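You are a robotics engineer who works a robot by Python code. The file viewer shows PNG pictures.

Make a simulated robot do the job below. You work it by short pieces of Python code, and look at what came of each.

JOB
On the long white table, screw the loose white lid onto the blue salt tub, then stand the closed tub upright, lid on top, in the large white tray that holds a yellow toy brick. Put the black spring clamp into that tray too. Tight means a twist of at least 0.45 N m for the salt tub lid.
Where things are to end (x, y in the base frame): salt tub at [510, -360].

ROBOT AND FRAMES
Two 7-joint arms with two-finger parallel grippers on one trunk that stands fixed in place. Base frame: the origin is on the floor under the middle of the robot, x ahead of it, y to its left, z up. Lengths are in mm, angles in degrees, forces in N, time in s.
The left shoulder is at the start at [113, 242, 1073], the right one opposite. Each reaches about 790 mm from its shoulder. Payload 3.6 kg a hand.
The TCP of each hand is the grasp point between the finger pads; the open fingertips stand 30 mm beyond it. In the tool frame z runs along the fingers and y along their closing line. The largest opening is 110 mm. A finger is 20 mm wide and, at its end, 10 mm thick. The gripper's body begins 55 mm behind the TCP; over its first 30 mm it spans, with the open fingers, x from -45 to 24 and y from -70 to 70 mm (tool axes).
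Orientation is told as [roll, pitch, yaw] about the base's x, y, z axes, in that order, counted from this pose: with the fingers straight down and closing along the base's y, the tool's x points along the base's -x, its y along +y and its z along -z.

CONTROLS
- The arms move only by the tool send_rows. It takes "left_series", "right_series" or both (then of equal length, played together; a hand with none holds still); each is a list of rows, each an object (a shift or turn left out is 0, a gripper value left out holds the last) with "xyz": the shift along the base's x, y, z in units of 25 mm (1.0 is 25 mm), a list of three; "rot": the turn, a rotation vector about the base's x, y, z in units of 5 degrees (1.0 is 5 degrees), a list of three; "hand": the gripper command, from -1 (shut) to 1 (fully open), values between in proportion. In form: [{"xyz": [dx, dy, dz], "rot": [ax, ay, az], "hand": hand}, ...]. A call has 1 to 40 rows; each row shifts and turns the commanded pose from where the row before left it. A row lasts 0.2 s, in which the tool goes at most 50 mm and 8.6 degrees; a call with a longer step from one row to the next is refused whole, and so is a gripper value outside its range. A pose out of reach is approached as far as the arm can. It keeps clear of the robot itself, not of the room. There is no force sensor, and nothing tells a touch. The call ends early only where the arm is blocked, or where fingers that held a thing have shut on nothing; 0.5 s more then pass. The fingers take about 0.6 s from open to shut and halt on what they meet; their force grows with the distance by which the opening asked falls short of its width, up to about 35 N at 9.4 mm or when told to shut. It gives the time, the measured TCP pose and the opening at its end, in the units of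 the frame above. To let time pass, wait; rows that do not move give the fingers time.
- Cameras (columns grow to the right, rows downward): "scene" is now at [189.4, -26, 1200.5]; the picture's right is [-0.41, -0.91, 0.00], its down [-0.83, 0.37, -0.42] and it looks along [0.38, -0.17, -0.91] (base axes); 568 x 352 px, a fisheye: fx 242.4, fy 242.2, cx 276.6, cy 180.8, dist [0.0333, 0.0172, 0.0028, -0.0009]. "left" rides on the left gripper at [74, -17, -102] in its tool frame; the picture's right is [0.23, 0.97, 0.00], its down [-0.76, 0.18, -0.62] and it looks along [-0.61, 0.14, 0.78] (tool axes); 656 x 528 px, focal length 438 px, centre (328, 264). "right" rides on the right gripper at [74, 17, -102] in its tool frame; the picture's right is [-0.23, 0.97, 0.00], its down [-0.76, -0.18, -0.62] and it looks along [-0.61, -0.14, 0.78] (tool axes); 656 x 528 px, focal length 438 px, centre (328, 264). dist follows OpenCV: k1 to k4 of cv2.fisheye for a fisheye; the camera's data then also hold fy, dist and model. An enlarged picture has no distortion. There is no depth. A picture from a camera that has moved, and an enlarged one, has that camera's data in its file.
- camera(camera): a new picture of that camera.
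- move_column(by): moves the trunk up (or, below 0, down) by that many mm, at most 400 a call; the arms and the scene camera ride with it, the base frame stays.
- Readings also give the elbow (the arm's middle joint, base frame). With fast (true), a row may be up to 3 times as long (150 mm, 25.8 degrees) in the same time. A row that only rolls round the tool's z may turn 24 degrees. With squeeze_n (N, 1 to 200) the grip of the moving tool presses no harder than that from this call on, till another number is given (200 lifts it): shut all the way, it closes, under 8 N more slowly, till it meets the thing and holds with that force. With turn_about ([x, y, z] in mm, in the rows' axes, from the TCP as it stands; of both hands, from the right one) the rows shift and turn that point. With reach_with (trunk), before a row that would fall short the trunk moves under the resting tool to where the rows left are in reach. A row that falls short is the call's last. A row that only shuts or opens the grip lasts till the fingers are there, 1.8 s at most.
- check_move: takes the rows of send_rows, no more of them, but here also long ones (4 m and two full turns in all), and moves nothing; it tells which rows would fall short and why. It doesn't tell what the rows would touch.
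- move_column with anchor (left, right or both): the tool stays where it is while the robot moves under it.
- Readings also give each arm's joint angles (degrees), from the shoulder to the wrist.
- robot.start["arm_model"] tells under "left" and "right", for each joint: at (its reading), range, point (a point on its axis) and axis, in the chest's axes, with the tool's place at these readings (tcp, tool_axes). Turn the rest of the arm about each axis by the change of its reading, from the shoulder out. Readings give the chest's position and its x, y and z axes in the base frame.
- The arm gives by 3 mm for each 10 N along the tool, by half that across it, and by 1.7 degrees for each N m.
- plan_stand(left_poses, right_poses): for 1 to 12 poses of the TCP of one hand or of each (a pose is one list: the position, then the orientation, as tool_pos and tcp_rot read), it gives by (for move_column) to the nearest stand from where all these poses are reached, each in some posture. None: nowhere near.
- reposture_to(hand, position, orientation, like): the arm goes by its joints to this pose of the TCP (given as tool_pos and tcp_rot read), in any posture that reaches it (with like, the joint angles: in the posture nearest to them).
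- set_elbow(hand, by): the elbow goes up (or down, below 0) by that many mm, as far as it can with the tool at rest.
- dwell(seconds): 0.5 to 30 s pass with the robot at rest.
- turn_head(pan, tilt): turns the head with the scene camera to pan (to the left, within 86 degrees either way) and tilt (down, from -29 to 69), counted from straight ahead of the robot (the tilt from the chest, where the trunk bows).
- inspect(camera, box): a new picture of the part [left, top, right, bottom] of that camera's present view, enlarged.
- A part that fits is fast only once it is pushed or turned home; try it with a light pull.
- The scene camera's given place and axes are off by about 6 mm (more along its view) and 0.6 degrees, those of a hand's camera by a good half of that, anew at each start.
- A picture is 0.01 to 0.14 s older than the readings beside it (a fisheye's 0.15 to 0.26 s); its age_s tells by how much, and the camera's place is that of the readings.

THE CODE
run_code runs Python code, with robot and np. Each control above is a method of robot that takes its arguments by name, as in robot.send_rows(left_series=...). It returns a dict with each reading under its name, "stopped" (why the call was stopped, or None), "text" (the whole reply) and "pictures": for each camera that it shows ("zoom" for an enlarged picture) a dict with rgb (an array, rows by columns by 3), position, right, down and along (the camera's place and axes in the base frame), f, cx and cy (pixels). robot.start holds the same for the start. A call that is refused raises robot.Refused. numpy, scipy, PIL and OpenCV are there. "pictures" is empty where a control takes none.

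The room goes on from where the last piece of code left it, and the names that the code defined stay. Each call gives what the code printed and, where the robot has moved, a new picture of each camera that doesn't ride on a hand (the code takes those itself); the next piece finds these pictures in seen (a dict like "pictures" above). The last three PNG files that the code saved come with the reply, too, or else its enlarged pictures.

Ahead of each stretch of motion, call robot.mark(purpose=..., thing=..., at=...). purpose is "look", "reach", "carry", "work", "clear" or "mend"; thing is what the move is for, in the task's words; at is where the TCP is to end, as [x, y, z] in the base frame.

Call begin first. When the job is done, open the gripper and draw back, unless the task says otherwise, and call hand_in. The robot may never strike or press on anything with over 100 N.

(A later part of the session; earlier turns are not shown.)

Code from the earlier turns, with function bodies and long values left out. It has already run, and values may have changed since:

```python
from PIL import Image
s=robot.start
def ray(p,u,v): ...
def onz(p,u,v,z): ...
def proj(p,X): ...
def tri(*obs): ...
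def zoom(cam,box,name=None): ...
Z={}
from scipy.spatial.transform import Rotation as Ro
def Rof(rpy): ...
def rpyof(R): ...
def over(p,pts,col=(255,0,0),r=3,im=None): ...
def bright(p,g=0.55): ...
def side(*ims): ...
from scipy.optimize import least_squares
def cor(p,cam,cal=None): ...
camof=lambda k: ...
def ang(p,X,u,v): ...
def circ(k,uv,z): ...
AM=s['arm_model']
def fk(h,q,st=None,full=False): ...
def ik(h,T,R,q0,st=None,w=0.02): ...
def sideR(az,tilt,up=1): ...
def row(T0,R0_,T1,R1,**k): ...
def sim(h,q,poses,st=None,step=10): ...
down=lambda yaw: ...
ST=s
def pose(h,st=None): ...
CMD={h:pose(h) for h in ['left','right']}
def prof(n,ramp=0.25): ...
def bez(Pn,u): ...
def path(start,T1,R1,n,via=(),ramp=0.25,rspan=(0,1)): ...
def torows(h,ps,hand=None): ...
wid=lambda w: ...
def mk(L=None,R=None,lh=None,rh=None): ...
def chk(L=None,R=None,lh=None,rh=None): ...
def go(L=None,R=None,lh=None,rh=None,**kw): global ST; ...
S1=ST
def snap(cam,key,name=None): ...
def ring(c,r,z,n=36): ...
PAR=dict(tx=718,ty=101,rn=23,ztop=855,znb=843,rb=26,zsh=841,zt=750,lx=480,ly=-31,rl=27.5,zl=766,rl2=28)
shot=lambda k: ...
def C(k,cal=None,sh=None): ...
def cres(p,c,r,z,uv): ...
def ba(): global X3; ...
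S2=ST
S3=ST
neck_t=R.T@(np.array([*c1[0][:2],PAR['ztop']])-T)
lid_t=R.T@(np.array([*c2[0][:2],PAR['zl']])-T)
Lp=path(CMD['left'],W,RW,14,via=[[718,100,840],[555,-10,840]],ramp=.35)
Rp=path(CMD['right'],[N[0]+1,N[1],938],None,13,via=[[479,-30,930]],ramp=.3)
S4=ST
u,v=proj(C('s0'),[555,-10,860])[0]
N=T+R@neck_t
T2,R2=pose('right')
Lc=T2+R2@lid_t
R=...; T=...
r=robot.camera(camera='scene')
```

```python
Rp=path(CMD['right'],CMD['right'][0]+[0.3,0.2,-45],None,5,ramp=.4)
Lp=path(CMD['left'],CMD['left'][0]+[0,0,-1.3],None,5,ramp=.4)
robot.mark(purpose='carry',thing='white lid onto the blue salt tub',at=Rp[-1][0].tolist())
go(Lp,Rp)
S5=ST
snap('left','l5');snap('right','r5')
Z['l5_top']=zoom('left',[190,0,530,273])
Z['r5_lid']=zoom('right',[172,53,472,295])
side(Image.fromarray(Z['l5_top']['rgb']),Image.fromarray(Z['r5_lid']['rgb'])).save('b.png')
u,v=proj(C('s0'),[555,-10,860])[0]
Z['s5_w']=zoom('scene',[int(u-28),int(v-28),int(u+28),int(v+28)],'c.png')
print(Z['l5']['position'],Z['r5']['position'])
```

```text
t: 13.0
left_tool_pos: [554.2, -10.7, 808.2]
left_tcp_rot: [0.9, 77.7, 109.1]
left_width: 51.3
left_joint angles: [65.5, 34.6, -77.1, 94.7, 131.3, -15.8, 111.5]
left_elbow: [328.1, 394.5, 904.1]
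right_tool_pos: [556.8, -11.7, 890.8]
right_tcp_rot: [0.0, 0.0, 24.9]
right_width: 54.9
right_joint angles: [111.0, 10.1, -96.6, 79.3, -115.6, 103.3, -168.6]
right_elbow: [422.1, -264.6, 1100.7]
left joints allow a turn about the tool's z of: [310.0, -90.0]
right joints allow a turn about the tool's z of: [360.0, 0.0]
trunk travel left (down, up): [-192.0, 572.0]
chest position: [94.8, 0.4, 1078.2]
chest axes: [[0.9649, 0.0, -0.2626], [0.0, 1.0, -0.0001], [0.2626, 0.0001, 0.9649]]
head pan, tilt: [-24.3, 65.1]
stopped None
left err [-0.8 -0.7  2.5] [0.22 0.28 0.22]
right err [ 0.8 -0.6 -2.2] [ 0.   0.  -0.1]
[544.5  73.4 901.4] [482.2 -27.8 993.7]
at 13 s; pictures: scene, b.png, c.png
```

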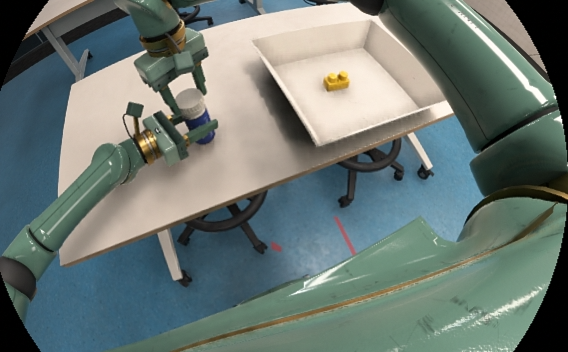

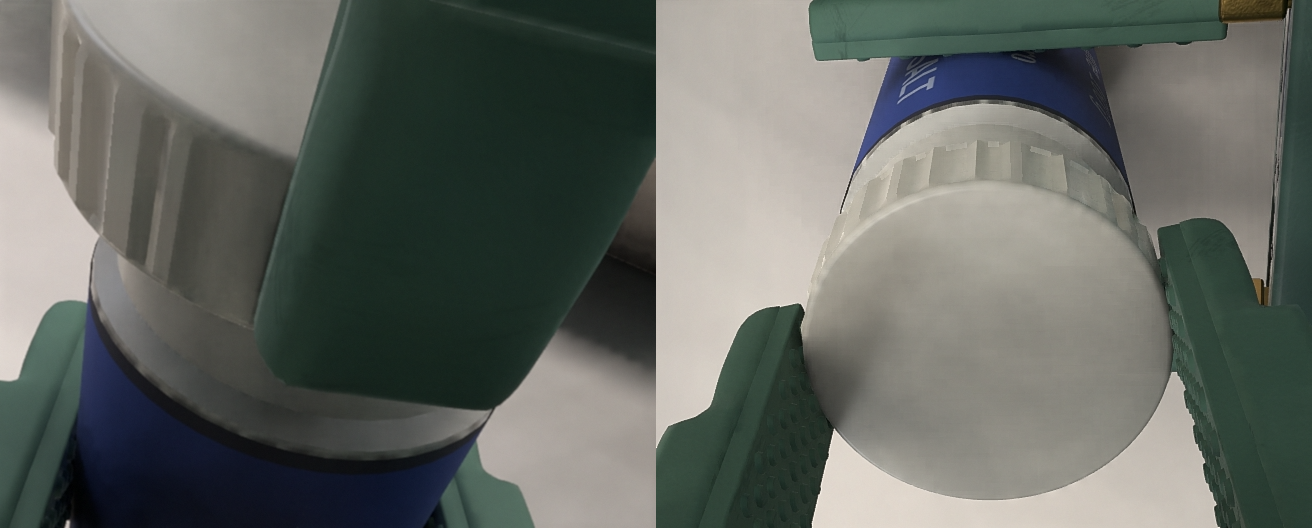

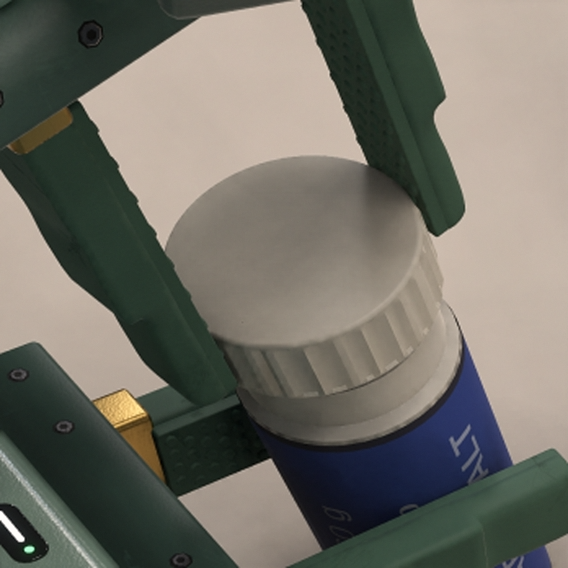

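```python
def rel(obs,zl0):
    ks=sorted({k for k,_,_ in obs});H=PAR['zl']-PAR['zt']
    def f(x):
        r=[x[5:]/1.0]
        for k,w,uv in obs:
            p=dict(C(k));i=ks.index(k);p['position']=p['position']+x[5+3*i:8+3*i]
            c,rr,z={'sh':(x[:2],PAR['rb'],PAR['zsh']),'lt':(x[2:4],PAR['rl'],x[4]),'lb':(x[2:4],PAR['rl2'],x[4]-H)}[w]
            r.append(cres(p,c,rr,z,uv)[0]/2)
        return np.concatenate(r)
    o=least_squares(f,np.r_[555,-12,555,-12,zl0,np.zeros(3*len(ks))]);print(o.x.round(1),'lid-tub',(o.x[2:4]-o.x[:2]).round(2),o.cost);return o.x
obs=[('l5_top','lb',[(58,172),(100,234),(168,287),(252,328)]),('l5_top','sh',[(92,275),(130,362),(230,426),(380,460),(450,446),(490,417)]),
('r5_lid','sh',[(330,100),(250,121),(205,170),(410,121),(460,178)]),('r5_lid','lt',[(147,335),(335,181),(517,335),(335,500),(197,232),(470,232),(185,436),(476,446)]),('r5_lid','lb',[(320,141),(354,141),(276,149),(407,155),(240,164),(447,177)]),
('s5_w','lt',[(167,250),(310,155),(422,235),(275,347),(220,185),(380,308)]),('s5_w','lb',[(290,398),(350,391),(410,354),(440,305)]),('s5_w','sh',[(262,425),(330,446),(400,428),(445,390),(462,342)])]
x=rel(obs,876)
MNT={}
for h,L in [('left',[('l0',s),('l1',S1),('l2',S2),('l3_top',S3),('l4',S4),('l5',S5)]),('right',[('r0',s),('r1',S1),('r2',S2),('r3_lid',S3),('r4',S4),('r5',S5)])]:
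    MNT[h]=(np.mean([pose(h,st)[1].T@(Z[k]['position']-pose(h,st)[0]) for k,st in L],0),Ro.from_matrix([pose(h,st)[1].T@np.stack([Z[k]['right'],Z[k]['down'],Z[k]['along']],1) for k,st in L]).mean().as_matrix())
    print(MNT[h][0])
def tcpcam(h,p):
    R=Ro.from_matrix(np.stack([p['right'],p['down'],p['along']],1)).as_matrix()@MNT[h][1].T
    return p['position']-R@[74,17 if h=='right' else -17,-101.7],R
for k in ['r2','r3_lid','r4','r5']: T,R=tcpcam('right',Z[k]);print(k,T.round(1),rpyof(R))
for k in ['l2','l3_top','l4','l5']: T,R=tcpcam('left',Z[k]);print(k,T.round(1),R[:,2])
print(CMD)
```

```text
[553.8 -12.5 556.3 -11.2 873.3   0.6   0.   -1.1  -0.1   0.3  -1.1  -0.6
  -0.4  -0.6] lid-tub [2.47 1.26] 13.731004787996834
[  73.722  -16.973 -101.077]
[  74.319   16.983 -101.874]
r2 [478.4 -30.2 783.6] [ 0.202 -0.018 24.798]
r3_lid [478.5 -30.2 783.9] [ 0.22   0.014 24.774]
r4 [555.5 -12.7 937.2] [-0.042 -0.02  24.804]
r5 [556.5 -12.1 892. ] [ 0.018  0.    24.83 ]
l2 [716.2 101.2 808.5] [ 0.629 -0.749 -0.208]
l3_top [716.1 101.3 807.4] [ 0.63  -0.748 -0.208]
l4 [553.7 -11.3 808. ] [ 0.304 -0.929 -0.211]
l5 [554.  -11.6 807.6] [ 0.304 -0.929 -0.212]
{'left': (array([555. , -10. , 805.7]), array([[ 0.064, -0.951,  0.302],
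       [-0.198, -0.309, -0.93 ],
       [ 0.978,  0.   , -0.208]])), 'right': (array([555.99, -11.15, 893.  ]), array([[-0.906, -0.423,  0.   ],
       [-0.423,  0.906, -0.   ],
       [ 0.   , -0.   , -1.   ]]))}
at 13 s; pictures: none, as the robot has not moved
```

```python
H=PAR['zl']-PAR['zt']
def fitc(k,uv,r,z):
    o=least_squares(lambda c:cres(C(k),c,r,z,uv)[0],[555,-12]);return o.x.round(1),round(float(np.abs(o.fun).max()),1)
for zl in (873.5,875.5):
    print(zl)
    for k,w,uv in obs:
        rr,z={'sh':(PAR['rb'],PAR['zsh']),'lt':(PAR['rl'],zl),'lb':(PAR['rl2'],zl-H)}[w]
        print('  ',k,w,fitc(k,uv,rr,z))
T,R=tcpcam('right',Z['r5'])
pts=np.array([[xx,27.5+yy,zz] for xx in(-10,10) for yy in (0,10) for zz in (29.5,20,10)])
im=over(C('l5_top'),T+pts@R.T,im=bright(Z['l5_top']))
over(C('l5_top'),np.vstack([ring(x[2:4],PAR['rl2'],874.4-H,72),ring(x[2:4],PAR['rl'],874.4,72)]),col=(0,0,255),r=2,im=im).save('a.png')
```

```text
873.5
   l5_top lb (array([556.2, -12.4]), 0.7)
   l5_top sh (array([553.2, -13.5]), 4.7)
   r5_lid sh (array([554.2, -12.7]), 3.4)
   r5_lid lt (array([556.7, -11.5]), 4.2)
   r5_lid lb (array([556.6, -11.4]), 0.6)
   s5_w lt (array([557.7, -11.2]), 1.9)
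   s5_w lb (array([557. , -10.6]), 1.2)
   s5_w sh (array([554.9, -11.9]), 0.7)
875.5
   l5_top lb (array([555.1,  -9.9]), 0.1)
   l5_top sh (array([553.2, -13.5]), 4.7)
   r5_lid sh (array([554.2, -12.7]), 3.4)
   r5_lid lt (array([555.8, -11.7]), 2.6)
   r5_lid lb (array([555.9, -11.6]), 0.3)
   s5_w lt (array([555.4, -11.3]), 2.5)
   s5_w lb (array([555. , -10.7]), 1.2)
   s5_w sh (array([554.9, -11.9]), 0.7)
at 13 s; pictures: a.png
```

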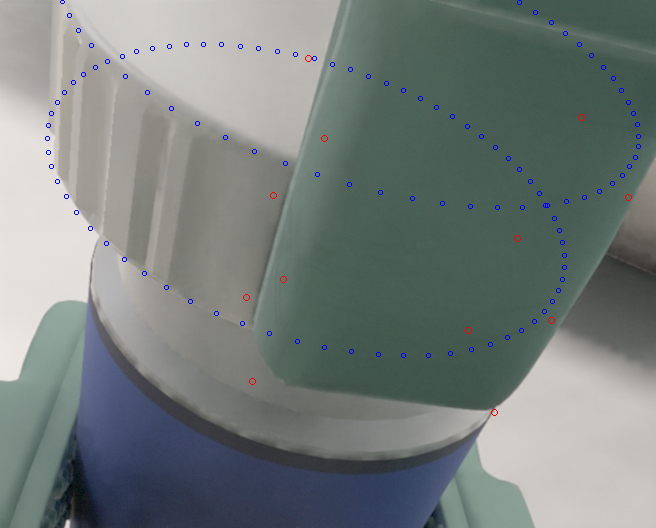

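```python
T0,R0r=CMD['right']
Rp=[(T0+d,R0r) for d in ([-2.1,-1.2,-0.5],[-2.1,-1.2,-2.5],[-2.1,-1.2,-6],[-2.1,-1.2,-10],[-2.1,-1.2,-13],[-2.1,-1.2,-15])]
robot.mark(purpose='carry',thing='set the white lid level on the salt tub',at=Rp[-1][0].tolist())
go(None,Rp)
def look(n):
    snap('left','l%d'%n);snap('right','r%d'%n)
    Z['l%d_top'%n]=zoom('left',[150,20,550,342])
    Z['r%d_lid'%n]=zoom('right',[172,53,472,295])
    side(bright(Z['l%d_top'%n],.7),Image.fromarray(Z['r%d_lid'%n]['rgb'])).save('b.png')
    u,v=proj(C('s0'),[555,-10,850])[0]
    Z['s%d_w'%n]=zoom('scene',[int(u-34),int(v-34),int(u+34),int(v+34)],'c.png')
    for h in ['left','right']:
        T,R=tcpcam(h,Z[h[0]+str(n)]);print(h,T.round(1),'dev',(T-CMD[h][0]).round(1),Ro.from_matrix(R@CMD[h][1].T).as_rotvec(degrees=True).round(2))
look(6)
```

```text
t: 14.3
left_tool_pos: [554.0, -10.8, 808.0]
left_tcp_rot: [0.5, 77.8, 108.7]
left_width: 51.3
left_joint angles: [65.2, 34.4, -76.8, 94.5, 131.4, -16.0, 111.2]
left_elbow: [327.6, 395.4, 902.6]
right_tool_pos: [554.4, -11.2, 882.5]
right_tcp_rot: [0.3, 0.0, 24.9]
right_width: 54.9
right_joint angles: [110.0, 10.6, -96.9, 80.4, -116.0, 102.1, -167.5]
right_elbow: [426.7, -271.0, 1094.4]
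right joints allow a turn about the tool's z of: [360.0, 0.0]
trunk travel left (down, up): [-192.0, 572.0]
chest position: [94.7, -0.0, 1078.2]
chest axes: [[0.9652, 0.0, -0.2615], [-0.0001, 1.0, -0.0002], [0.2615, 0.0002, 0.9652]]
head pan, tilt: [-24.3, 65.1]
stopped None
left err [-1.  -0.8  2.3] [0.16 0.16 0.21]
right err [0.5 1.1 4.5] [ 0.27  0.13 -0.1 ]
left [553.8 -11.8 807.6] dev [-1.2 -1.8  1.9] [0.05 0.23 0.19]
right [552.  -13.4 882.3] dev [-1.9 -1.1  4.3] [ 0.14  0.   -0.19]
at 14 s; pictures: scene, b.png, c.png
```

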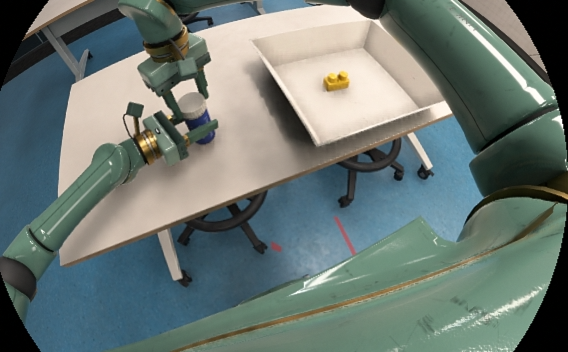

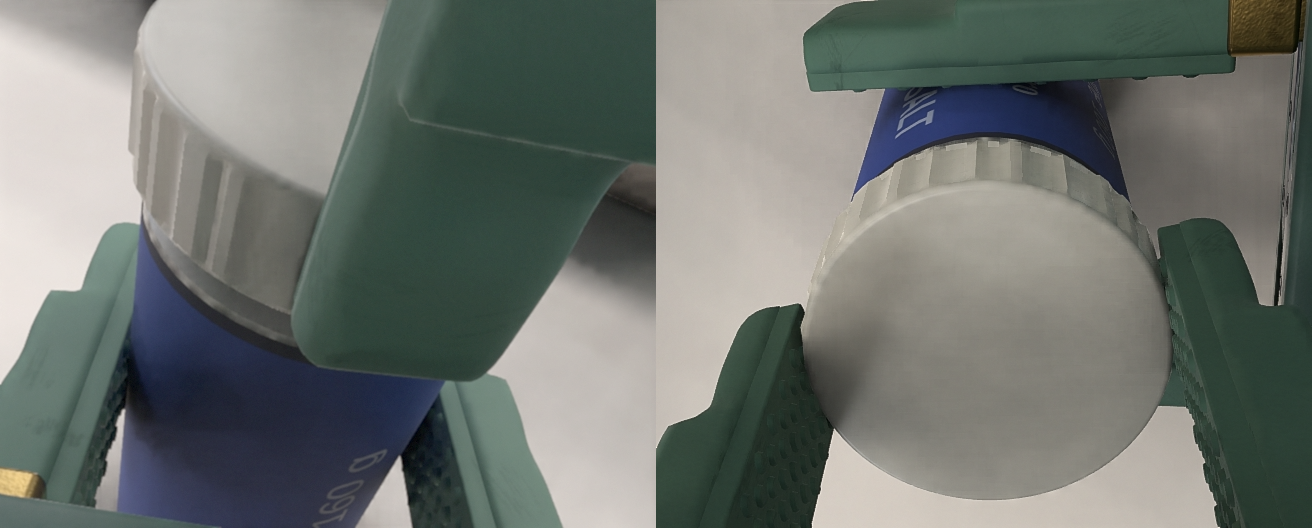

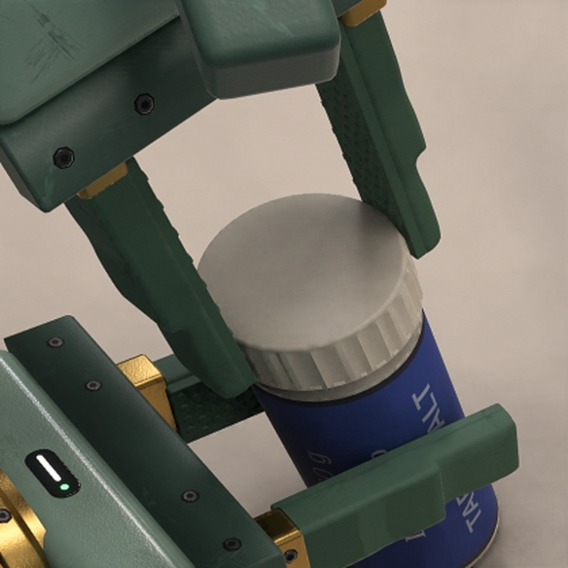

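```python
def turn(deg,n,ramp=.25):
    T0,Ra=CMD['right']
    return [(T0,Ro.from_rotvec([0,0,-np.radians(deg*a)]).as_matrix()@Ra) for a in prof(n,ramp)]
Rp=turn(230,17,.2)
chk(None,Rp)
robot.mark(purpose='work',thing='screw the white lid onto the salt tub',at=Rp[-1][0].tolist())
go(None,Rp)
look(7)
```

```text
right_series 17 max 0.0 15.79
every row is in reach
t: 18.1
left_tool_pos: [553.1, -11.5, 807.3]
left_tcp_rot: [0.6, 77.9, 108.6]
left_width: 51.3
left_joint angles: [64.8, 34.2, -76.4, 94.3, 131.6, -16.4, 111.0]
left_elbow: [325.6, 392.7, 900.1]
right_tool_pos: [554.3, -12.2, 880.3]
right_tcp_rot: [-0.1, 0.1, 155.3]
right_width: 54.9
right_joint angles: [96.7, 10.1, -78.6, 80.3, -141.8, 121.6, 51.6]
right_elbow: [424.8, -264.1, 1033.9]
right joints allow a turn about the tool's z of: [130.0, -230.0]
trunk travel left (down, up): [-192.0, 572.0]
chest position: [94.1, 0.1, 1079.7]
chest axes: [[0.9654, -0.0001, -0.2607], [0.0, 1.0, -0.0002], [0.2607, 0.0001, 0.9654]]
head pan, tilt: [-24.3, 65.1]
stopped None
left err [-1.9 -1.5  1.6] [0.06 0.15 0.01]
right err [0.4 0.1 2.3] [ 0.05 -0.13  0.3 ]
left [552.8 -11.3 807.5] dev [-2.2 -1.3  1.8] [-0.05  0.04  0.06]
right [553.4 -12.7 881. ] dev [-0.5 -0.4  3. ] [ 0.01 -0.1   0.2 ]
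at 18 s; pictures: scene, b.png, c.png
```

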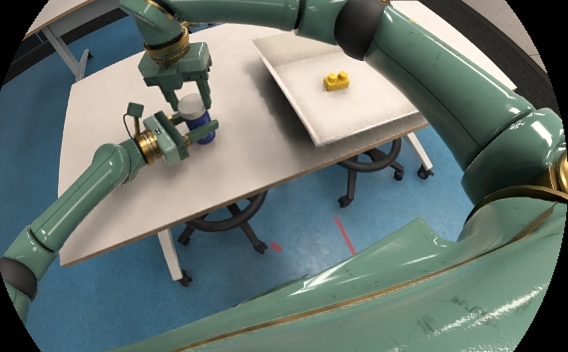

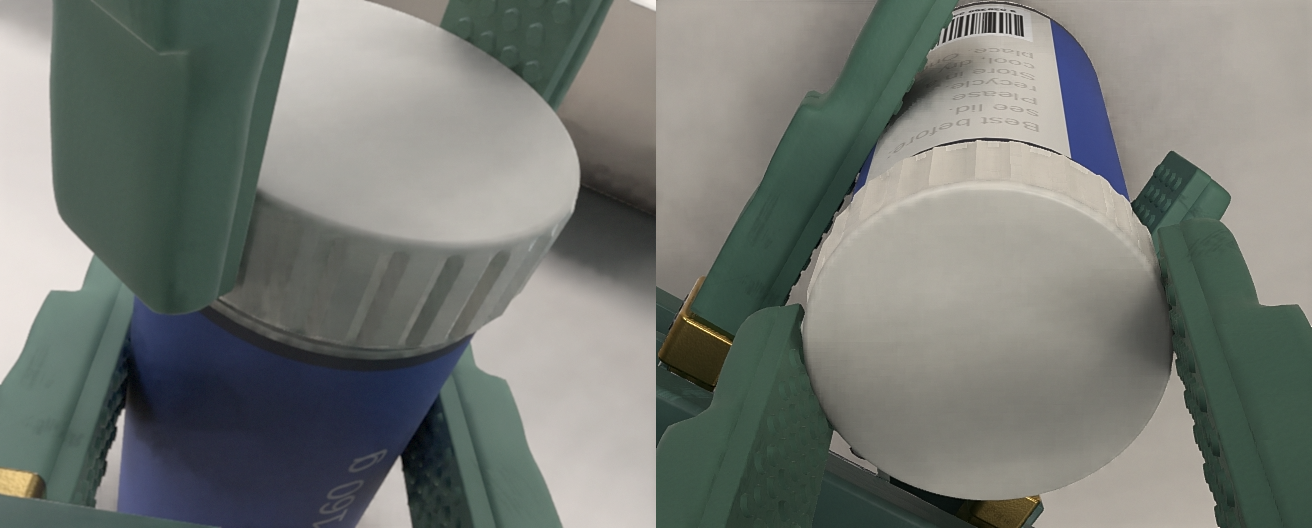

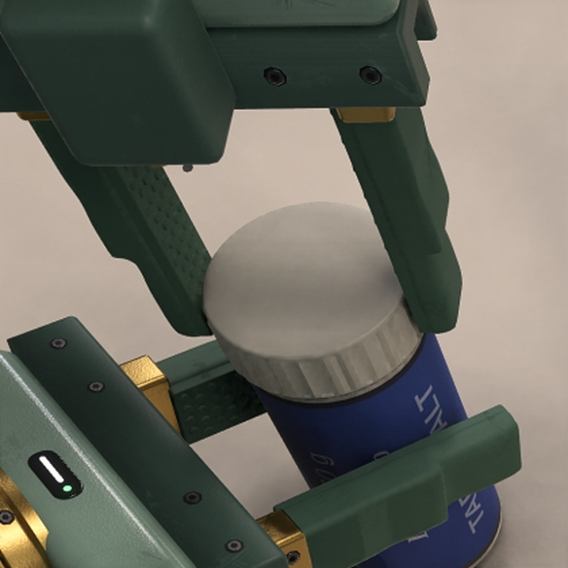

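```python
go(None,turn(55,5,.3))
look(8)
```

```text
t: 19.5
left_tool_pos: [553.6, -11.3, 808.0]
left_tcp_rot: [0.1, 77.9, 106.9]
left_width: 51.2
left_joint angles: [64.5, 33.9, -75.5, 93.6, 132.4, -18.4, 110.5]
left_elbow: [325.8, 392.7, 900.9]
right_tool_pos: [554.0, -11.9, 880.0]
right_tcp_rot: [-0.1, -0.2, 101.5]
right_width: 54.9
right_joint angles: [96.2, 10.1, -77.8, 80.4, -142.7, 122.3, 104.9]
right_elbow: [423.5, -267.9, 1031.8]
right joints allow a turn about the tool's z of: [70.0, -290.0]
trunk travel left (down, up): [-192.0, 572.0]
chest position: [94.4, -0.1, 1079.4]
chest axes: [[0.9653, 0.0, -0.2612], [0.0, 1.0, 0.0], [0.2612, 0.0, 0.9653]]
head pan, tilt: [-24.3, 65.1]
stopped None
left err [-1.4 -1.3  2.3] [ 0.09  0.05 -1.2 ]
right err [0.1 0.4 2. ] [ 0.22 -0.06  1.5 ]
left [553.5 -11.9 806.9] dev [-1.5 -1.9  1.2] [ 0.08  0.05 -1.07]
right [552.4 -13.3 878.6] dev [-1.5 -1.   0.6] [0.22 0.12 1.31]
at 20 s; pictures: scene, b.png, c.png
```

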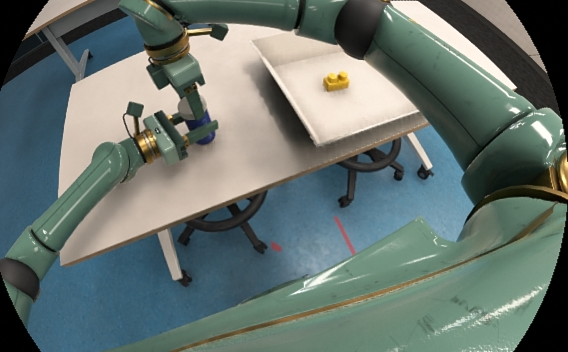

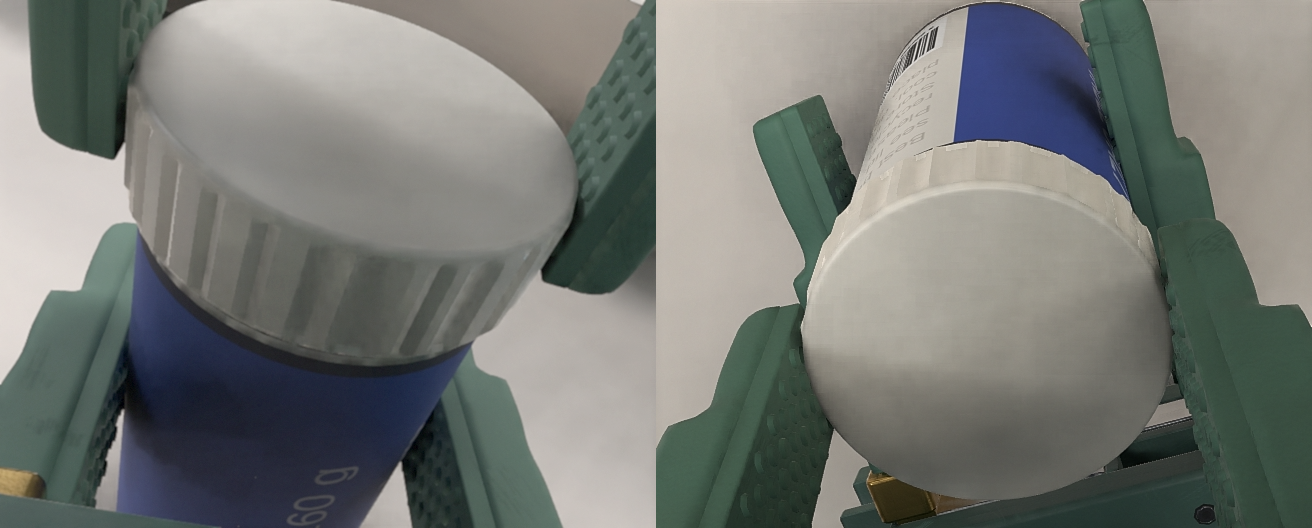

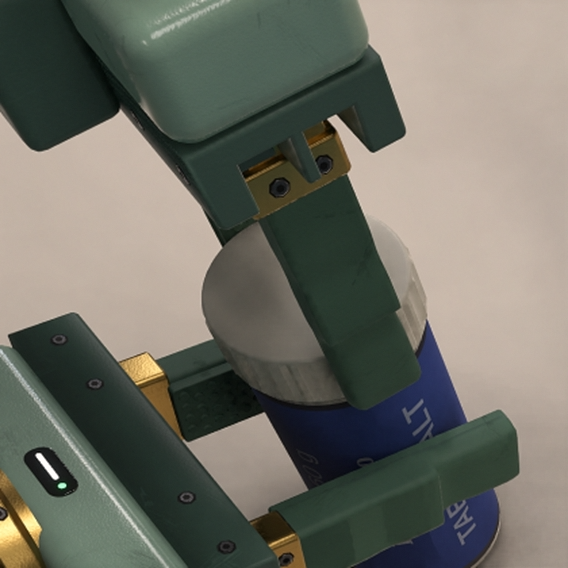

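```python
def ps(**k):
    try:
        r=robot.plan_stand(**k);print(k,'->',r['text'])
    except Exception as e: print(k,e)
ps(right_poses=[[590,225,785,0,0,-5],[620,-480,790,0,0,-5]])
for t in (15,25,35): ps(right_poses=[[590,225,785,0,-t,-5],[620,-480,790,0,-t,-5]])
ps(left_poses=[[590,225,785,0,0,-5],[640,-290,790,0,0,-20]])
ps(left_poses=[[590,225,785,0,0,-5],[600,-280,790,0,0,-5]])
ps(left_poses=[[590,225,785,0,0,-5],[450,-300,790,0,0,-60]])
ps(left_poses=[[590,225,785,0,0,-5],[500,-265,790,0,0,0]])
ps(left_poses=[[590,225,785,0,0,-5],[500,-280,790,-15,0,0]])
ps(left_poses=[[590,225,785,0,0,-5],[500,-280,790,-20,-10,0]])
for h in ['left']:
    m=AM[h];p=np.array(m['point']);print(np.linalg.norm(p[3]-p[1]),np.linalg.norm(p[5]-p[3]))
```

```text
{'right_poses': [[590, 225, 785, 0, 0, -5], [620, -480, 790, 0, 0, -5]]} -> by: None
{'right_poses': [[590, 225, 785, 0, -15, -5], [620, -480, 790, 0, -15, -5]]} -> by: None
{'right_poses': [[590, 225, 785, 0, -25, -5], [620, -480, 790, 0, -25, -5]]} -> by: None
{'right_poses': [[590, 225, 785, 0, -35, -5], [620, -480, 790, 0, -35, -5]]} -> by: None
{'left_poses': [[590, 225, 785, 0, 0, -5], [640, -290, 790, 0, 0, -20]]} -> by: None
{'left_poses': [[590, 225, 785, 0, 0, -5], [600, -280, 790, 0, 0, -5]]} -> by: None
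{'left_poses': [[590, 225, 785, 0, 0, -5], [450, -300, 790, 0, 0, -60]]} -> by: None
{'left_poses': [[590, 225, 785, 0, 0, -5], [500, -265, 790, 0, 0, 0]]} -> by: None
{'left_poses': [[590, 225, 785, 0, 0, -5], [500, -280, 790, -15, 0, 0]]} -> by: None
{'left_poses': [[590, 225, 785, 0, 0, -5], [500, -280, 790, -20, -10, 0]]} -> by: None
313.2557740888426 289.440391099791
at 20 s; pictures: scene
```

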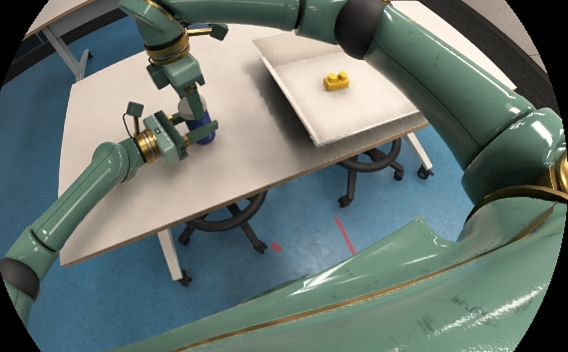

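```python
def ps1(h,p):
    return robot.plan_stand(**{h+'_poses':[[float(a) for a in p]]})['by']
print('L clamp',ps1('left',[590,225,785,0,0,-5]),'R tray',ps1('right',[620,-480,790,0,0,-5]),ps1('right',[620,-290,790,0,0,-5]),ps1('right',[480,-490,790,0,0,-5]))
for y in (-100,-140,-180,-220,-260): print('L down',y,[ps1('left',[x,y,790,0,0,-30]) for x in (450,520,600)])
def lean(az,t,yaw):
    a=np.radians(az);return Ro.from_rotvec(np.radians(t)*np.array([np.sin(a),-np.cos(a),0])).as_matrix()@down(yaw)
for t in (15,25,35,45):
    print('L lean',t,[ps1('left',[x,y,795,*rpyof(lean(-56,t,-56))]) for x,y in [(460,-280),(520,-285),(600,-285)]],'R lean',ps1('right',[590,225,785,*rpyof(lean(44,t,-5))]),ps1('right',[545,210,785,*rpyof(lean(44,t,-5))]))
```

```text
L clamp 0.0 R tray -100.0 -100.0 0.0
L down -100 [-100.0, None, None]
L down -140 [0.0, None, None]
L down -180 [None, None, None]
L down -220 [None, None, None]
L down -260 [None, None, None]
L lean 15 [None, None, None] R lean None -100.0
L lean 25 [None, None, None] R lean -100.0 -100.0
L lean 35 [0.0, None, None] R lean -100.0 -100.0
L lean 45 [0.0, 0.0, None] R lean -100.0 -100.0
at 20 s; pictures: scene
```

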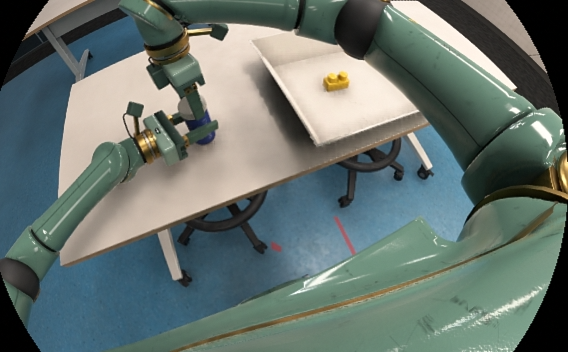

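```python
OUT={'far_end_in':(470,143),'far_end_out':(497,165),'far_root_out':(352,318),'far_root_in':(303,320),'far_jaw0':(323,385),'far_jaw1':(298,444),'far_tip':(245,488),
'near_end_in':(311,85),'near_end_out':(269,82),'near_root_out':(245,285),'near_root_in':(283,305),'near_jaw0':(208,352),'near_jaw1':(176,410),'near_tip':(182,470),'pin':(276,351)}
OX={k:onz(C('l_clamp'),*v,774) for k,v in OUT.items()}
for k,v in OX.items(): print(k,v.round(1))
d=OX['far_root_in']-OX['far_end_in'];azh=np.degrees(np.arctan2(d[1],d[0]));print(azh)
RC=sideR(azh,48,1);u=np.array([np.cos(np.radians(azh)),np.sin(np.radians(azh)),0])
E=(OX['far_end_in']+OX['far_end_out'])/2
low=E+u*12;low[2]=755.5;TC=low-RC@[-10,0,30];TCp=TC-RC[:,2]*30+[0,0,30];print(TC,TCp)
T0,Ra=CMD['left']
Lp=path(CMD['left'],TCp,RC,18,via=[T0-Ra[:,2]*130,TCp+[0,-60,50]],rspan=(.2,1))
T1=CMD['right'][0]
Rp=[CMD['right']]*2+path(CMD['right'],[508,-360,935],None,20,via=[T1+[0,0,190],[508,-360,1070]])
chk(Lp,Rp)
print([p[0].round(0).tolist() for p in Rp])
q=ST['left_joint angles']
for T,R in Lp:
    q,e=ik('left',T,R,q);print(T.round(0),q.round(0),round(e,1),fk('left',q,full=True)[2][[3,5]].round(0).tolist())
# handover
for dz,yaw in [(-55,120),(-40,135)]:
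    Rz=Ro.from_rotvec([0,0,np.radians(dz)]).as_matrix();pinH=np.array([540,-30,910.])
    TH=pinH+Rz@(TC-OX['pin']);RH=Rz@RC;TR=pinH+[0,0,12]
    o=sim('left',q,[(TC,RC),(TH,RH)]);print([(a.round(0),round(b,1)) for a,b,_ in o])
    print(robot.check_move(left_series=torows('left',[Lp[6],Lp[12],Lp[-1],(TC,RC),(TH,RH),(TH,RH)],wid(20)),right_series=torows('right',[Rp[8],Rp[14],Rp[-1],(TR+[0,-150,80],down(yaw)),(TR+[0,0,50],down(yaw)),(TR,down(yaw))]))['text'])
```

```text
far_end_in [528.1 252.1 774. ]
far_end_out [531.6 260.4 774. ]
far_root_out [576.5 240.6 774. ]
far_root_in [579.8 228.8 774. ]
far_jaw0 [595.8 239.8 774. ]
far_jaw1 [613.5 239.3 774. ]
far_tip [629.3 229.9 774. ]
near_end_in [523.8 210.9 774. ]
near_end_out [525.3 201.3 774. ]
near_root_out [574.2 211.6 774. ]
near_root_in [577.1 222.6 774. ]
near_jaw0 [593.6 208.2 774. ]
near_jaw1 [611.2 205.1 774. ]
near_tip [627.9 211.9 774. ]
pin [589.4 224.9 774. ]
-24.253561956765743
[529.31  256.487 784.486] [511.008 264.733 836.78 ]
left_series 22 max 19.7 5.01
right_series 22 max 29.1 0.0
left hand would fall short: row 12, 13, 14, 15, 16, 17 (row 12: joint 3, 5 at its end (1 is at the shoulder); short by 7.0 mm and 2.0 degrees; another posture of the arm reaches the last pose; with reach_with the robot looks for a place from which the rows are in reach)
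[[554.0, -12.0, 878.0], [554.0, -12.0, 878.0], [554.0, -12.0, 883.0], [554.0, -13.0, 896.0], [553.0, -17.0, 916.0], [552.0, -27.0, 940.0], [550.0, -43.0, 964.0], [547.0, -64.0, 984.0], [544.0, -88.0, 1000.0], [540.0, -114.0, 1012.0], [537.0, -141.0, 1021.0], [533.0, -170.0, 1026.0], [529.0, -198.0, 1029.0], [526.0, -227.0, 1029.0], [522.0, -256.0, 1025.0], [518.0, -284.0, 1019.0], [515.0, -310.0, 1007.0], [511.0, -334.0, 991.0], [509.0, -350.0, 972.0], [508.0, -358.0, 953.0], [508.0, -360.0, 940.0], [508.0, -360.0, 935.0]]
[554.  -7. 806.] [ 64.  35. -75.  94. 132. -17. 110.] 0.0 [[324.0, 396.0, 900.0], [496.0, 170.0, 846.0]]
[551.   2. 809.] [ 64.  36. -75.  96. 133. -18. 110.] 0.0 [[319.0, 404.0, 902.0], [494.0, 179.0, 848.0]]
[547.  16. 812.] [ 63.  39. -74.  98. 133. -19. 110.] 0.0 [[312.0, 415.0, 904.0], [489.0, 193.0, 852.0]]
[542.  34. 817.] [ 62.  42. -72. 100. 135. -20. 110.] 0.0 [[302.0, 429.0, 908.0], [484.0, 210.0, 856.0]]
[537.  52. 822.] [ 64.  46. -75. 103. 133. -17. 112.] 0.0 [[296.0, 446.0, 922.0], [475.0, 226.0, 865.0]]
[533.  70. 827.] [ 73.  51. -86. 109. 130.  -8. 117.] 0.0 [[300.0, 466.0, 959.0], [461.0, 238.0, 880.0]]
[529.  89. 833.] [  86.   54. -102.  113.  132.    1.  118.] 0.0 [[306.0, 478.0, 1002.0], [448.0, 249.0, 895.0]]
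[525. 107. 839.] [  99.   56. -115.  117.  138.    8.  116.] 0.0 [[309.0, 484.0, 1040.0], [436.0, 259.0, 910.0]]
[522. 126. 844.] [ 110.   56. -127.  121.  145.   13.  112.] 0.0 [[307.0, 488.0, 1072.0], [425.0, 268.0, 925.0]]
[519. 145. 849.] [ 119.   56. -136.  124.  151.   17.  110.] 0.0 [[303.0, 490.0, 1100.0], [416.0, 277.0, 939.0]]
[517. 164. 853.] [ 128.   56. -144.  127.  156.   20.  108.] 0.0 [[298.0, 490.0, 1125.0], [409.0, 285.0, 952.0]]
[515. 183. 856.] [ 131.   57. -147.  128.  164.   22.  101.] 4.6 [[287.0, 496.0, 1131.0], [402.0, 293.0, 959.0]]
[513. 203. 857.] [ 130.   61. -147.  129.  164.   26.   98.] 18.5 [[275.0, 506.0, 1122.0], [392.0, 302.0, 954.0]]
[512. 223. 856.] [ 129.   63. -147.  131.  164.   31.   94.] 30.3 [[264.0, 513.0, 1113.0], [382.0, 307.0, 947.0]]
[511. 240. 851.] [ 127.   65. -147.  132.  164.   37.   91.] 38.8 [[258.0, 518.0, 1107.0], [373.0, 310.0, 942.0]]
[511. 254. 844.] [ 126.   66. -147.  132.  164.   42.   88.] 43.7 [[255.0, 520.0, 1102.0], [367.0, 311.0, 936.0]]
[511. 262. 839.] [ 125.   66. -147.  132.  164.   45.   87.] 46.0 [[255.0, 520.0, 1100.0], [364.0, 311.0, 932.0]]
[511. 265. 837.] [ 125.   66. -147.  132.  164.   46.   86.] 46.6 [[255.0, 520.0, 1099.0], [363.0, 311.0, 931.0]]
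[(array([ 120.,   58., -147.,  123.,  164.,   39.,   95.]), np.float64(27.6)), (array([ 129.,   33., -124.,  107.,  134.,  -31.,  158.]), np.float64(36.4))]
left hand would fall short: row 2, 3, 4, 5, 6 (row 2: joint 3, 5 at its end (1 is at the shoulder); short by 25.0 mm and 6.0 degrees; another posture of the arm reaches the last pose; with reach_with the robot looks for a place from which the rows are in reach)
[(array([ 120.,   58., -147.,  123.,  164.,   39.,   95.]), np.float64(27.6)), (array([ 149.,   17., -147.,  118.,  164.,    0.,  138.]), np.float64(39.4))]
left hand would fall short: row 2, 3, 4, 5, 6 (row 2: joint 3, 5 at its end (1 is at the shoulder); short by 25.0 mm and 6.0 degrees; another posture of the arm reaches the last pose; with reach_with the robot looks for a place from which the rows are in reach)
at 20 s; pictures: scene
```

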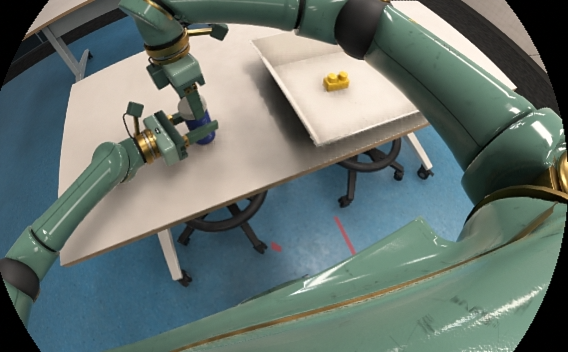

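```python
def sols(h,T,R,j3s=(-60,-85,-110)):
    rg=np.array(AM[h]['range'],float);out=[]
    for j3 in j3s:
        for j6 in (-70,70):
            best=None
            for j5,j7 in [(0,0),(120,100),(-120,-100),(120,-100)]:
                def f(q):
                    t,r=fk(h,q);return np.r_[t-T,200*Ro.from_matrix(r@R.T).as_rotvec(),q[2]-j3]
                lo=np.array([-66,-60,-200,0,-720,0 if j6>0 else -179,-720]);hi=np.array([190,147,200,150,720,179 if j6>0 else 0,720])
                o=least_squares(f,[90,40,j3,100,j5,j6,j7],bounds=(lo,hi),max_nfev=40)
                if o.cost<1e-2: best=o.x;break
            if best is not None: print('    ',((best+180)%360-180).round(0))
for nm,T,R in [('pick up',TC,sideR(-24,48,1)),('pick under',TC,sideR(-24,55,-1)),('hand up',np.array([530,40,920.]),sideR(-80,48,1)),('hand under',np.array([530,40,920.]),sideR(-80,55,-1)),('vertical',np.array([590,225,785.]),down(-5)),('facing',np.array([520,20,930.]),Ro.from_rotvec([-np.pi/2,0,0]).as_matrix()@down(0))]:
    print(nm);sols('left',T,R)
```

```text
pick up
     [  53.   66.  -60.  122.   55.  -57. -126.]
     [  53.   66.  -60.  122. -156.   57.   23.]
     [  75.   69.  -85.  122.   50.  -50. -118.]
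     [  75.   69.  -85.  122. -157.   50.   35.]
     [  96.   68. -110.  122.   44.  -45. -109.]
     [  96.   68. -110.  122. -159.   45.   48.]
pick under
     [ 57.  64. -60. 121.  66. -67.  52.]
     [  57.   64.  -60.  121. -151.   67. -165.]
     [ 78.  67. -85. 121.  63. -58.  58.]
     [  78.   67.  -85.  121. -148.   58. -154.]
     [  99.   65. -110.  121.   59.  -50.   64.]
     [  99.   65. -110.  121. -147.   50. -142.]
hand up
     [  80.   35.  -60.  108.  109.  -82. -172.]
     [  80.   35.  -60.  108. -118.   82.  -39.]
     [  99.   40.  -85.  108.  113.  -61. -180.]
     [ 99.  40. -85. 108. -99.  61. -32.]
     [ 119.   38. -110.  108.  123.  -41.  169.]
     [ 119.   38. -110.  108.  -78.   41.  -33.]
hand under
     [ 82.  32. -60. 106. 110. -92.  14.]
     [  82.   32.  -60.  106. -124.   92.  139.]
     [101.  37. -85. 106. 114. -70.   6.]
     [ 101.   37.  -85.  106. -104.   70.  148.]
     [ 121.   35. -110.  106.  123.  -49.   -5.]
     [ 121.   35. -110.  106.  -83.   49.  149.]
vertical
     [  75.   34.  -60.   83.  105. -121.   78.]
     [  75.   34.  -60.   83. -158.  121.  175.]
     [  90.   38.  -85.   83.  110. -102.   72.]
     [  90.   38.  -85.   83. -133.  102. -171.]
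     [ 106.   36. -110.   83.  117.  -84.   66.]
     [ 106.   36. -110.   83. -111.   84. -163.]
facing
     [ 64.  39. -60.  99. 154. -46.  22.]
     [ 64.  39. -60.  99. -50.  46. 177.]
     [  82.   43.  -85.   99. -176.  -39.   -4.]
     [ 82.  43. -85.  99. -17.  39. 156.]
     [ 100.   41. -110.   99. -143.  -42.  -29.]
     [ 100.   41. -110.   99.   15.   42.  129.]
at 20 s; pictures: none, as the robot has not moved
```

```python
RC=sideR(azh,52,-1)
low=E+u*12;low[2]=755.5;TC=low-RC@[10,0,30];TCp=TC-RC[:,2]*15+[0,0,35];print(TC,TCp)
T0,Ra=CMD['left']
print(np.degrees(Ro.from_matrix(RC@Ra.T).magnitude()))
from scipy.spatial.transform import Slerp
def rbez(Rs,u):
    Rs=list(Rs)
    while len(Rs)>1: Rs=[Ro.from_rotvec(u*Ro.from_matrix(b@a.T).as_rotvec()).as_matrix()@a for a,b in zip(Rs[:-1],Rs[1:])]
    return Rs[0]
q0=np.array(ST['left_joint angles']);q1=np.array([78,67,-85,121,63,-56,58.])
Rm=fk('left',(q0+q1)/2+[0,0,0,0,0,-15,0])[1]
n=28;k0=5
pp=path(CMD['left'],TCp,None,n,via=[T0-Ra[:,2]*170,TCp+[30,-90,130]],ramp=.12)
ua=np.r_[np.zeros(k0),prof(n-k0,.12)]
Lp=[(p[0],rbez([Ra,Rm,RC],a)) for p,a in zip(pp,ua)]
Rp=[CMD['right']]*3+path(CMD['right'],[508,-360,935],None,20,via=[T1+[0,0,175],[508,-360,1050]])
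chk(Lp,Rp)
HB=np.array([[x,y,z] for x in(-45,24) for y in (-58,58) for z in (-75,-115)]+[[x,y,z] for x in(-10,10) for y in (-55,55) for z in (-55,30)]+[[x,y,z] for x,z in [(87,-92),(108,-119),(82,-140)] for y in (-42,0)])
q=ST['left_joint angles']
for T,R in Lp:
    q,e=ik('left',T,R,q);print(T.round(0),R[:,2].round(2),q.round(0),round(e,1),fk('left',q,full=True)[2][[3,5]].round(0).tolist(),(T+HB@R.T)[:,2].min().round(0))
for dz in (-55,-65):
    Rz=Ro.from_rotvec([0,0,np.radians(dz)]).as_matrix();pinH=np.array([540,-30,900.])
    TH=pinH+Rz@(TC-OX['pin']);RH=Rz@RC;RR=sideR(-6+dz+180,78,-1);TR=pinH+Rz@[10,-1,-20]-RR[:,2]*30
    print(robot.check_move(left_series=torows('left',Lp+[(TC,RC),(TH,RH),(TH,RH)],wid(20)),right_series=torows('right',Rp+[Rp[-1]]*5+[(TR+[0,-150,80],RR),(TR-RR[:,2]*50,RR),(TR,RR)]))['text'])
```

```text
[531.181 255.643 785.297] [522.761 259.437 832.117]
155.23161594894205
left_series 28 max 12.4 8.25
right_series 28 max 27.9 0.0
every row is in reach
[554.  -7. 806.] [ 0.3  -0.93 -0.21] [ 64.  35. -75.  94. 132. -17. 110.] 0.0 [[324.0, 395.0, 900.0], [497.0, 169.0, 846.0]] 778.0
[552.   0. 808.] [ 0.3  -0.93 -0.21] [ 64.  36. -75.  95. 132. -18. 110.] 0.0 [[320.0, 402.0, 901.0], [494.0, 177.0, 848.0]] 780.0
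[549.  11. 811.] [ 0.3  -0.93 -0.21] [ 63.  38. -74.  97. 133. -18. 110.] 0.0 [[315.0, 411.0, 903.0], [491.0, 187.0, 850.0]] 783.0
[545.  22. 815.] [ 0.3  -0.93 -0.21] [ 63.  40. -73.  98. 134. -19. 110.] 0.0 [[309.0, 420.0, 906.0], [488.0, 199.0, 854.0]] 786.0
[542.  33. 818.] [ 0.3  -0.93 -0.21] [ 62.  42. -73. 100. 134. -20. 110.] 0.0 [[303.0, 429.0, 909.0], [485.0, 210.0, 858.0]] 790.0
[540.  45. 823.] [ 0.29 -0.93 -0.22] [ 63.  44. -72. 101. 135. -22. 110.] 0.0 [[299.0, 438.0, 915.0], [485.0, 222.0, 865.0]] 794.0
[537.  56. 828.] [ 0.25 -0.93 -0.26] [ 64.  46. -72. 102. 134. -26. 108.] 0.0 [[299.0, 445.0, 925.0], [490.0, 233.0, 877.0]] 797.0
[535.  67. 833.] [ 0.21 -0.93 -0.31] [ 67.  47. -73. 102. 133. -32. 107.] 0.0 [[301.0, 452.0, 937.0], [496.0, 243.0, 892.0]] 802.0
[534.  78. 838.] [ 0.17 -0.92 -0.37] [ 69.  49. -73. 102. 132. -37. 105.] 0.0 [[302.0, 458.0, 948.0], [501.0, 252.0, 908.0]] 801.0
[532.  88. 844.] [ 0.14 -0.9  -0.42] [ 72.  50. -73. 103. 130. -41. 104.] 0.0 [[304.0, 463.0, 959.0], [506.0, 259.0, 925.0]] 801.0
[531.  99. 850.] [ 0.12 -0.87 -0.48] [ 74.  51. -74. 103. 129. -46. 102.] 0.0 [[304.0, 467.0, 970.0], [509.0, 264.0, 942.0]] 802.0
[530. 110. 857.] [ 0.1  -0.84 -0.54] [ 77.  52. -74. 104. 127. -50. 101.] 0.0 [[305.0, 471.0, 980.0], [511.0, 269.0, 959.0]] 805.0
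[530. 120. 863.] [ 0.1  -0.8  -0.59] [ 79.  53. -74. 105. 126. -54.  99.] 0.0 [[305.0, 475.0, 990.0], [512.0, 273.0, 975.0]] 808.0
[530. 131. 870.] [ 0.1  -0.76 -0.64] [ 82.  54. -74. 106. 124. -58.  97.] 0.0 [[305.0, 478.0, 998.0], [512.0, 276.0, 991.0]] 812.0
[530. 141. 876.] [ 0.1  -0.72 -0.69] [ 84.  55. -74. 107. 123. -62.  95.] 0.0 [[304.0, 481.0, 1007.0], [511.0, 278.0, 1007.0]] 817.0
[531. 152. 882.] [ 0.12 -0.67 -0.73] [ 85.  56. -74. 108. 121. -65.  92.] 0.0 [[303.0, 484.0, 1014.0], [508.0, 280.0, 1020.0]] 822.0
[532. 164. 887.] [ 0.14 -0.63 -0.77] [ 87.  57. -74. 109. 119. -68.  90.] 0.0 [[300.0, 487.0, 1020.0], [505.0, 283.0, 1032.0]] 828.0
[533. 175. 890.] [ 0.17 -0.58 -0.8 ] [ 88.  58. -74. 110. 117. -70.  87.] 0.0 [[297.0, 491.0, 1025.0], [500.0, 286.0, 1041.0]] 833.0
[533. 188. 891.] [ 0.2  -0.54 -0.82] [ 88.  59. -74. 112. 114. -72.  83.] 0.0 [[292.0, 495.0, 1028.0], [495.0, 290.0, 1047.0]] 834.0
[533. 200. 888.] [ 0.24 -0.49 -0.84] [ 88.  61. -74. 113. 111. -73.  79.] 0.0 [[286.0, 500.0, 1030.0], [488.0, 293.0, 1048.0]] 833.0
[533. 211. 883.] [ 0.28 -0.45 -0.85] [ 88.  62. -74. 115. 107. -73.  76.] 0.0 [[279.0, 504.0, 1030.0], [480.0, 296.0, 1045.0]] 830.0
[532. 221. 876.] [ 0.32 -0.41 -0.85] [ 86.  64. -74. 117. 102. -72.  72.] 0.0 [[271.0, 509.0, 1029.0], [470.0, 299.0, 1039.0]] 825.0
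[530. 230. 868.] [ 0.37 -0.37 -0.85] [ 85.  65. -75. 119.  96. -71.  68.] 0.0 [[264.0, 513.0, 1027.0], [460.0, 300.0, 1030.0]] 820.0
[529. 239. 859.] [ 0.42 -0.33 -0.85] [ 83.  67. -75. 121.  90. -69.  65.] 0.0 [[255.0, 517.0, 1025.0], [449.0, 302.0, 1020.0]] 815.0
[527. 246. 850.] [ 0.47 -0.3  -0.83] [ 81.  68. -75. 123.  83. -67.  62.] 0.0 [[247.0, 521.0, 1022.0], [438.0, 304.0, 1008.0]] 810.0
[525. 253. 841.] [ 0.51 -0.28 -0.81] [ 79.  69. -76. 125.  76. -65.  59.] 0.0 [[239.0, 524.0, 1020.0], [427.0, 306.0, 995.0]] 806.0
[523. 258. 834.] [ 0.55 -0.26 -0.8 ] [ 77.  70. -77. 126.  70. -63.  57.] 0.0 [[233.0, 526.0, 1018.0], [419.0, 307.0, 986.0]] 803.0
[523. 259. 832.] [ 0.56 -0.25 -0.79] [ 77.  71. -77. 126.  68. -62.  57.] 0.0 [[231.0, 527.0, 1018.0], [416.0, 308.0, 982.0]] 802.0
every row is in reach
every row is in reach
at 20 s; pictures: scene
```

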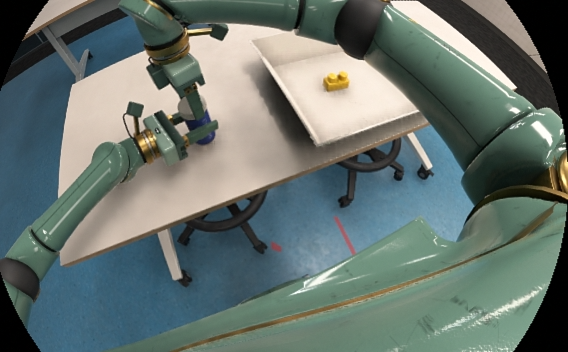

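```python
robot.mark(purpose='carry',thing='closed salt tub to the white tray (right hand); the left hand lets go and reaches for the black spring clamp',at=Rp[-1][0].tolist())
go([CMD['left']]*2+Lp,[CMD['right']]+Rp,{0:wid(80),14:wid(24)},None)
snap('left','l9','a.png');snap('right','r9','b.png')
Z['s9_tray']=zoom('scene',[280,20,440,160],'c.png')
```

```text
t: 26.2
left_tool_pos: [520.3, 258.3, 832.3]
left_tcp_rot: [0.0, -38.1, -24.3]
left_width: 23.9
left_joint angles: [76.1, 71.0, -76.2, 127.1, 67.5, -62.3, 57.1]
left_elbow: [231.2, 528.7, 1016.0]
right_tool_pos: [508.2, -360.5, 936.2]
right_tcp_rot: [0.0, -0.1, 100.1]
right_width: 54.9
right_joint angles: [105.5, 65.8, -80.8, 104.0, -130.2, 123.1, 75.6]
right_elbow: [271.4, -512.7, 1078.5]
left joints allow a turn about the tool's z of: [230.0, -120.0]
right joints allow a turn about the tool's z of: [120.0, -250.0]
trunk travel left (down, up): [-192.0, 572.0]
chest position: [94.1, 0.2, 1078.6]
chest axes: [[0.965, 0.0, -0.2621], [0.0, 1.0, 0.0001], [0.2621, -0.0001, 0.965]]
head pan, tilt: [-24.3, 65.1]
stopped None
left err [-2.5 -1.1  0.2] [-0.04 -0.09 -0.05]
right err [ 0.2 -0.5  1.2] [0.1  0.02 0.1 ]
at 26 s; pictures: scene, a.png, b.png, c.png
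```

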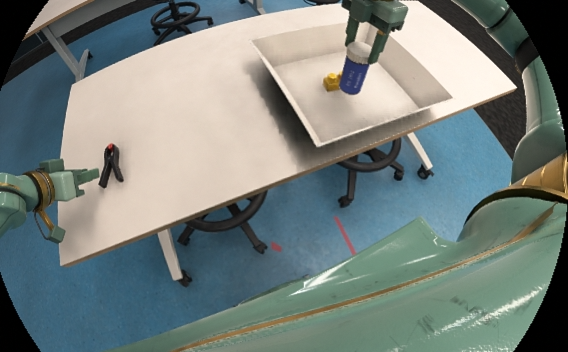

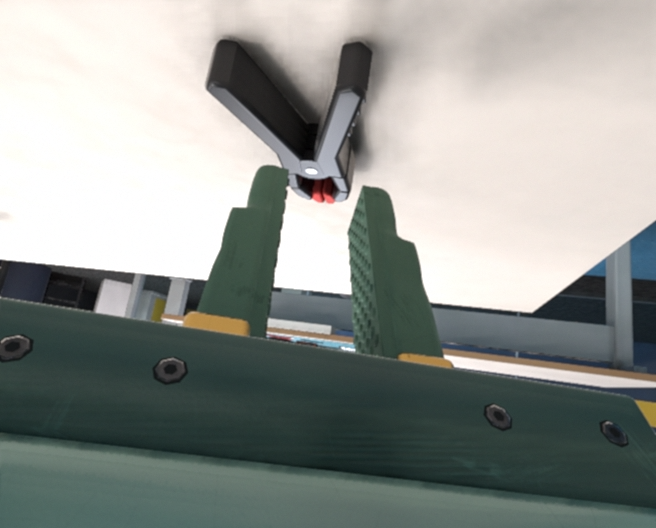

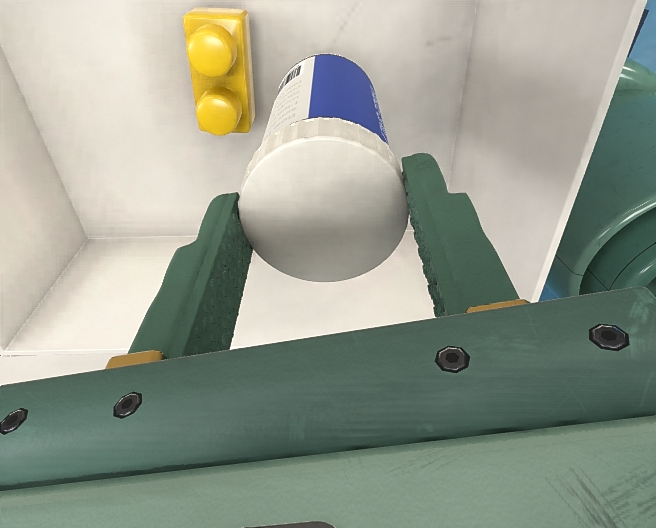

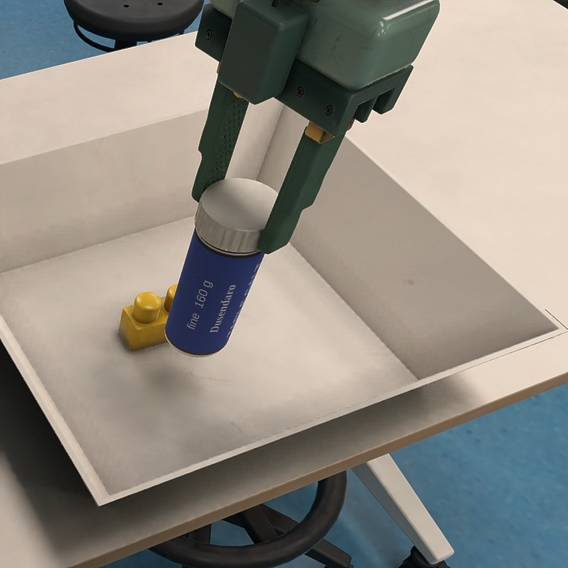

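```python
Z['r9_bk']=zoom('right',[140,0,320,145],'a.png')
Z['l9_cl']=zoom('left',[180,25,420,218])
im=over(C('l9_cl'),np.array(list(OX.values())),im=bright(Z['l9_cl'],.7));im.save('b.png')
print(tri((C('s_brick'),362,382),(C('r_brick'),175,175),(C('r9'),248,10)))
print('floor corner',tri((C('s_tray'),72,308),(C('r0'),349,281),(C('r9'),87,238)))
print('pin',tri((C('s_clamp'),285,267),(C('l_clamp'),276,351),(C('l9'),312,171)))
print(tcpcam('left',Z['l9'])[0],tcpcam('right',Z['r9'])[0],CMD['left'][0])
```

```text
(array([ 551.428, -398.938,  752.789]), [0.6, 0.6, 0.3])
floor corner (array([ 703.543, -249.086,  755.701]), [0.4, 0.9, 1.0])
pin (array([590.785, 225.982, 771.45 ]), [0.5, 0.3, 0.2])
[520.979 256.608 832.683] [ 508.869 -360.206  935.749] [522.761 259.437 832.117]
at 26 s; pictures: a.png, b.png
```

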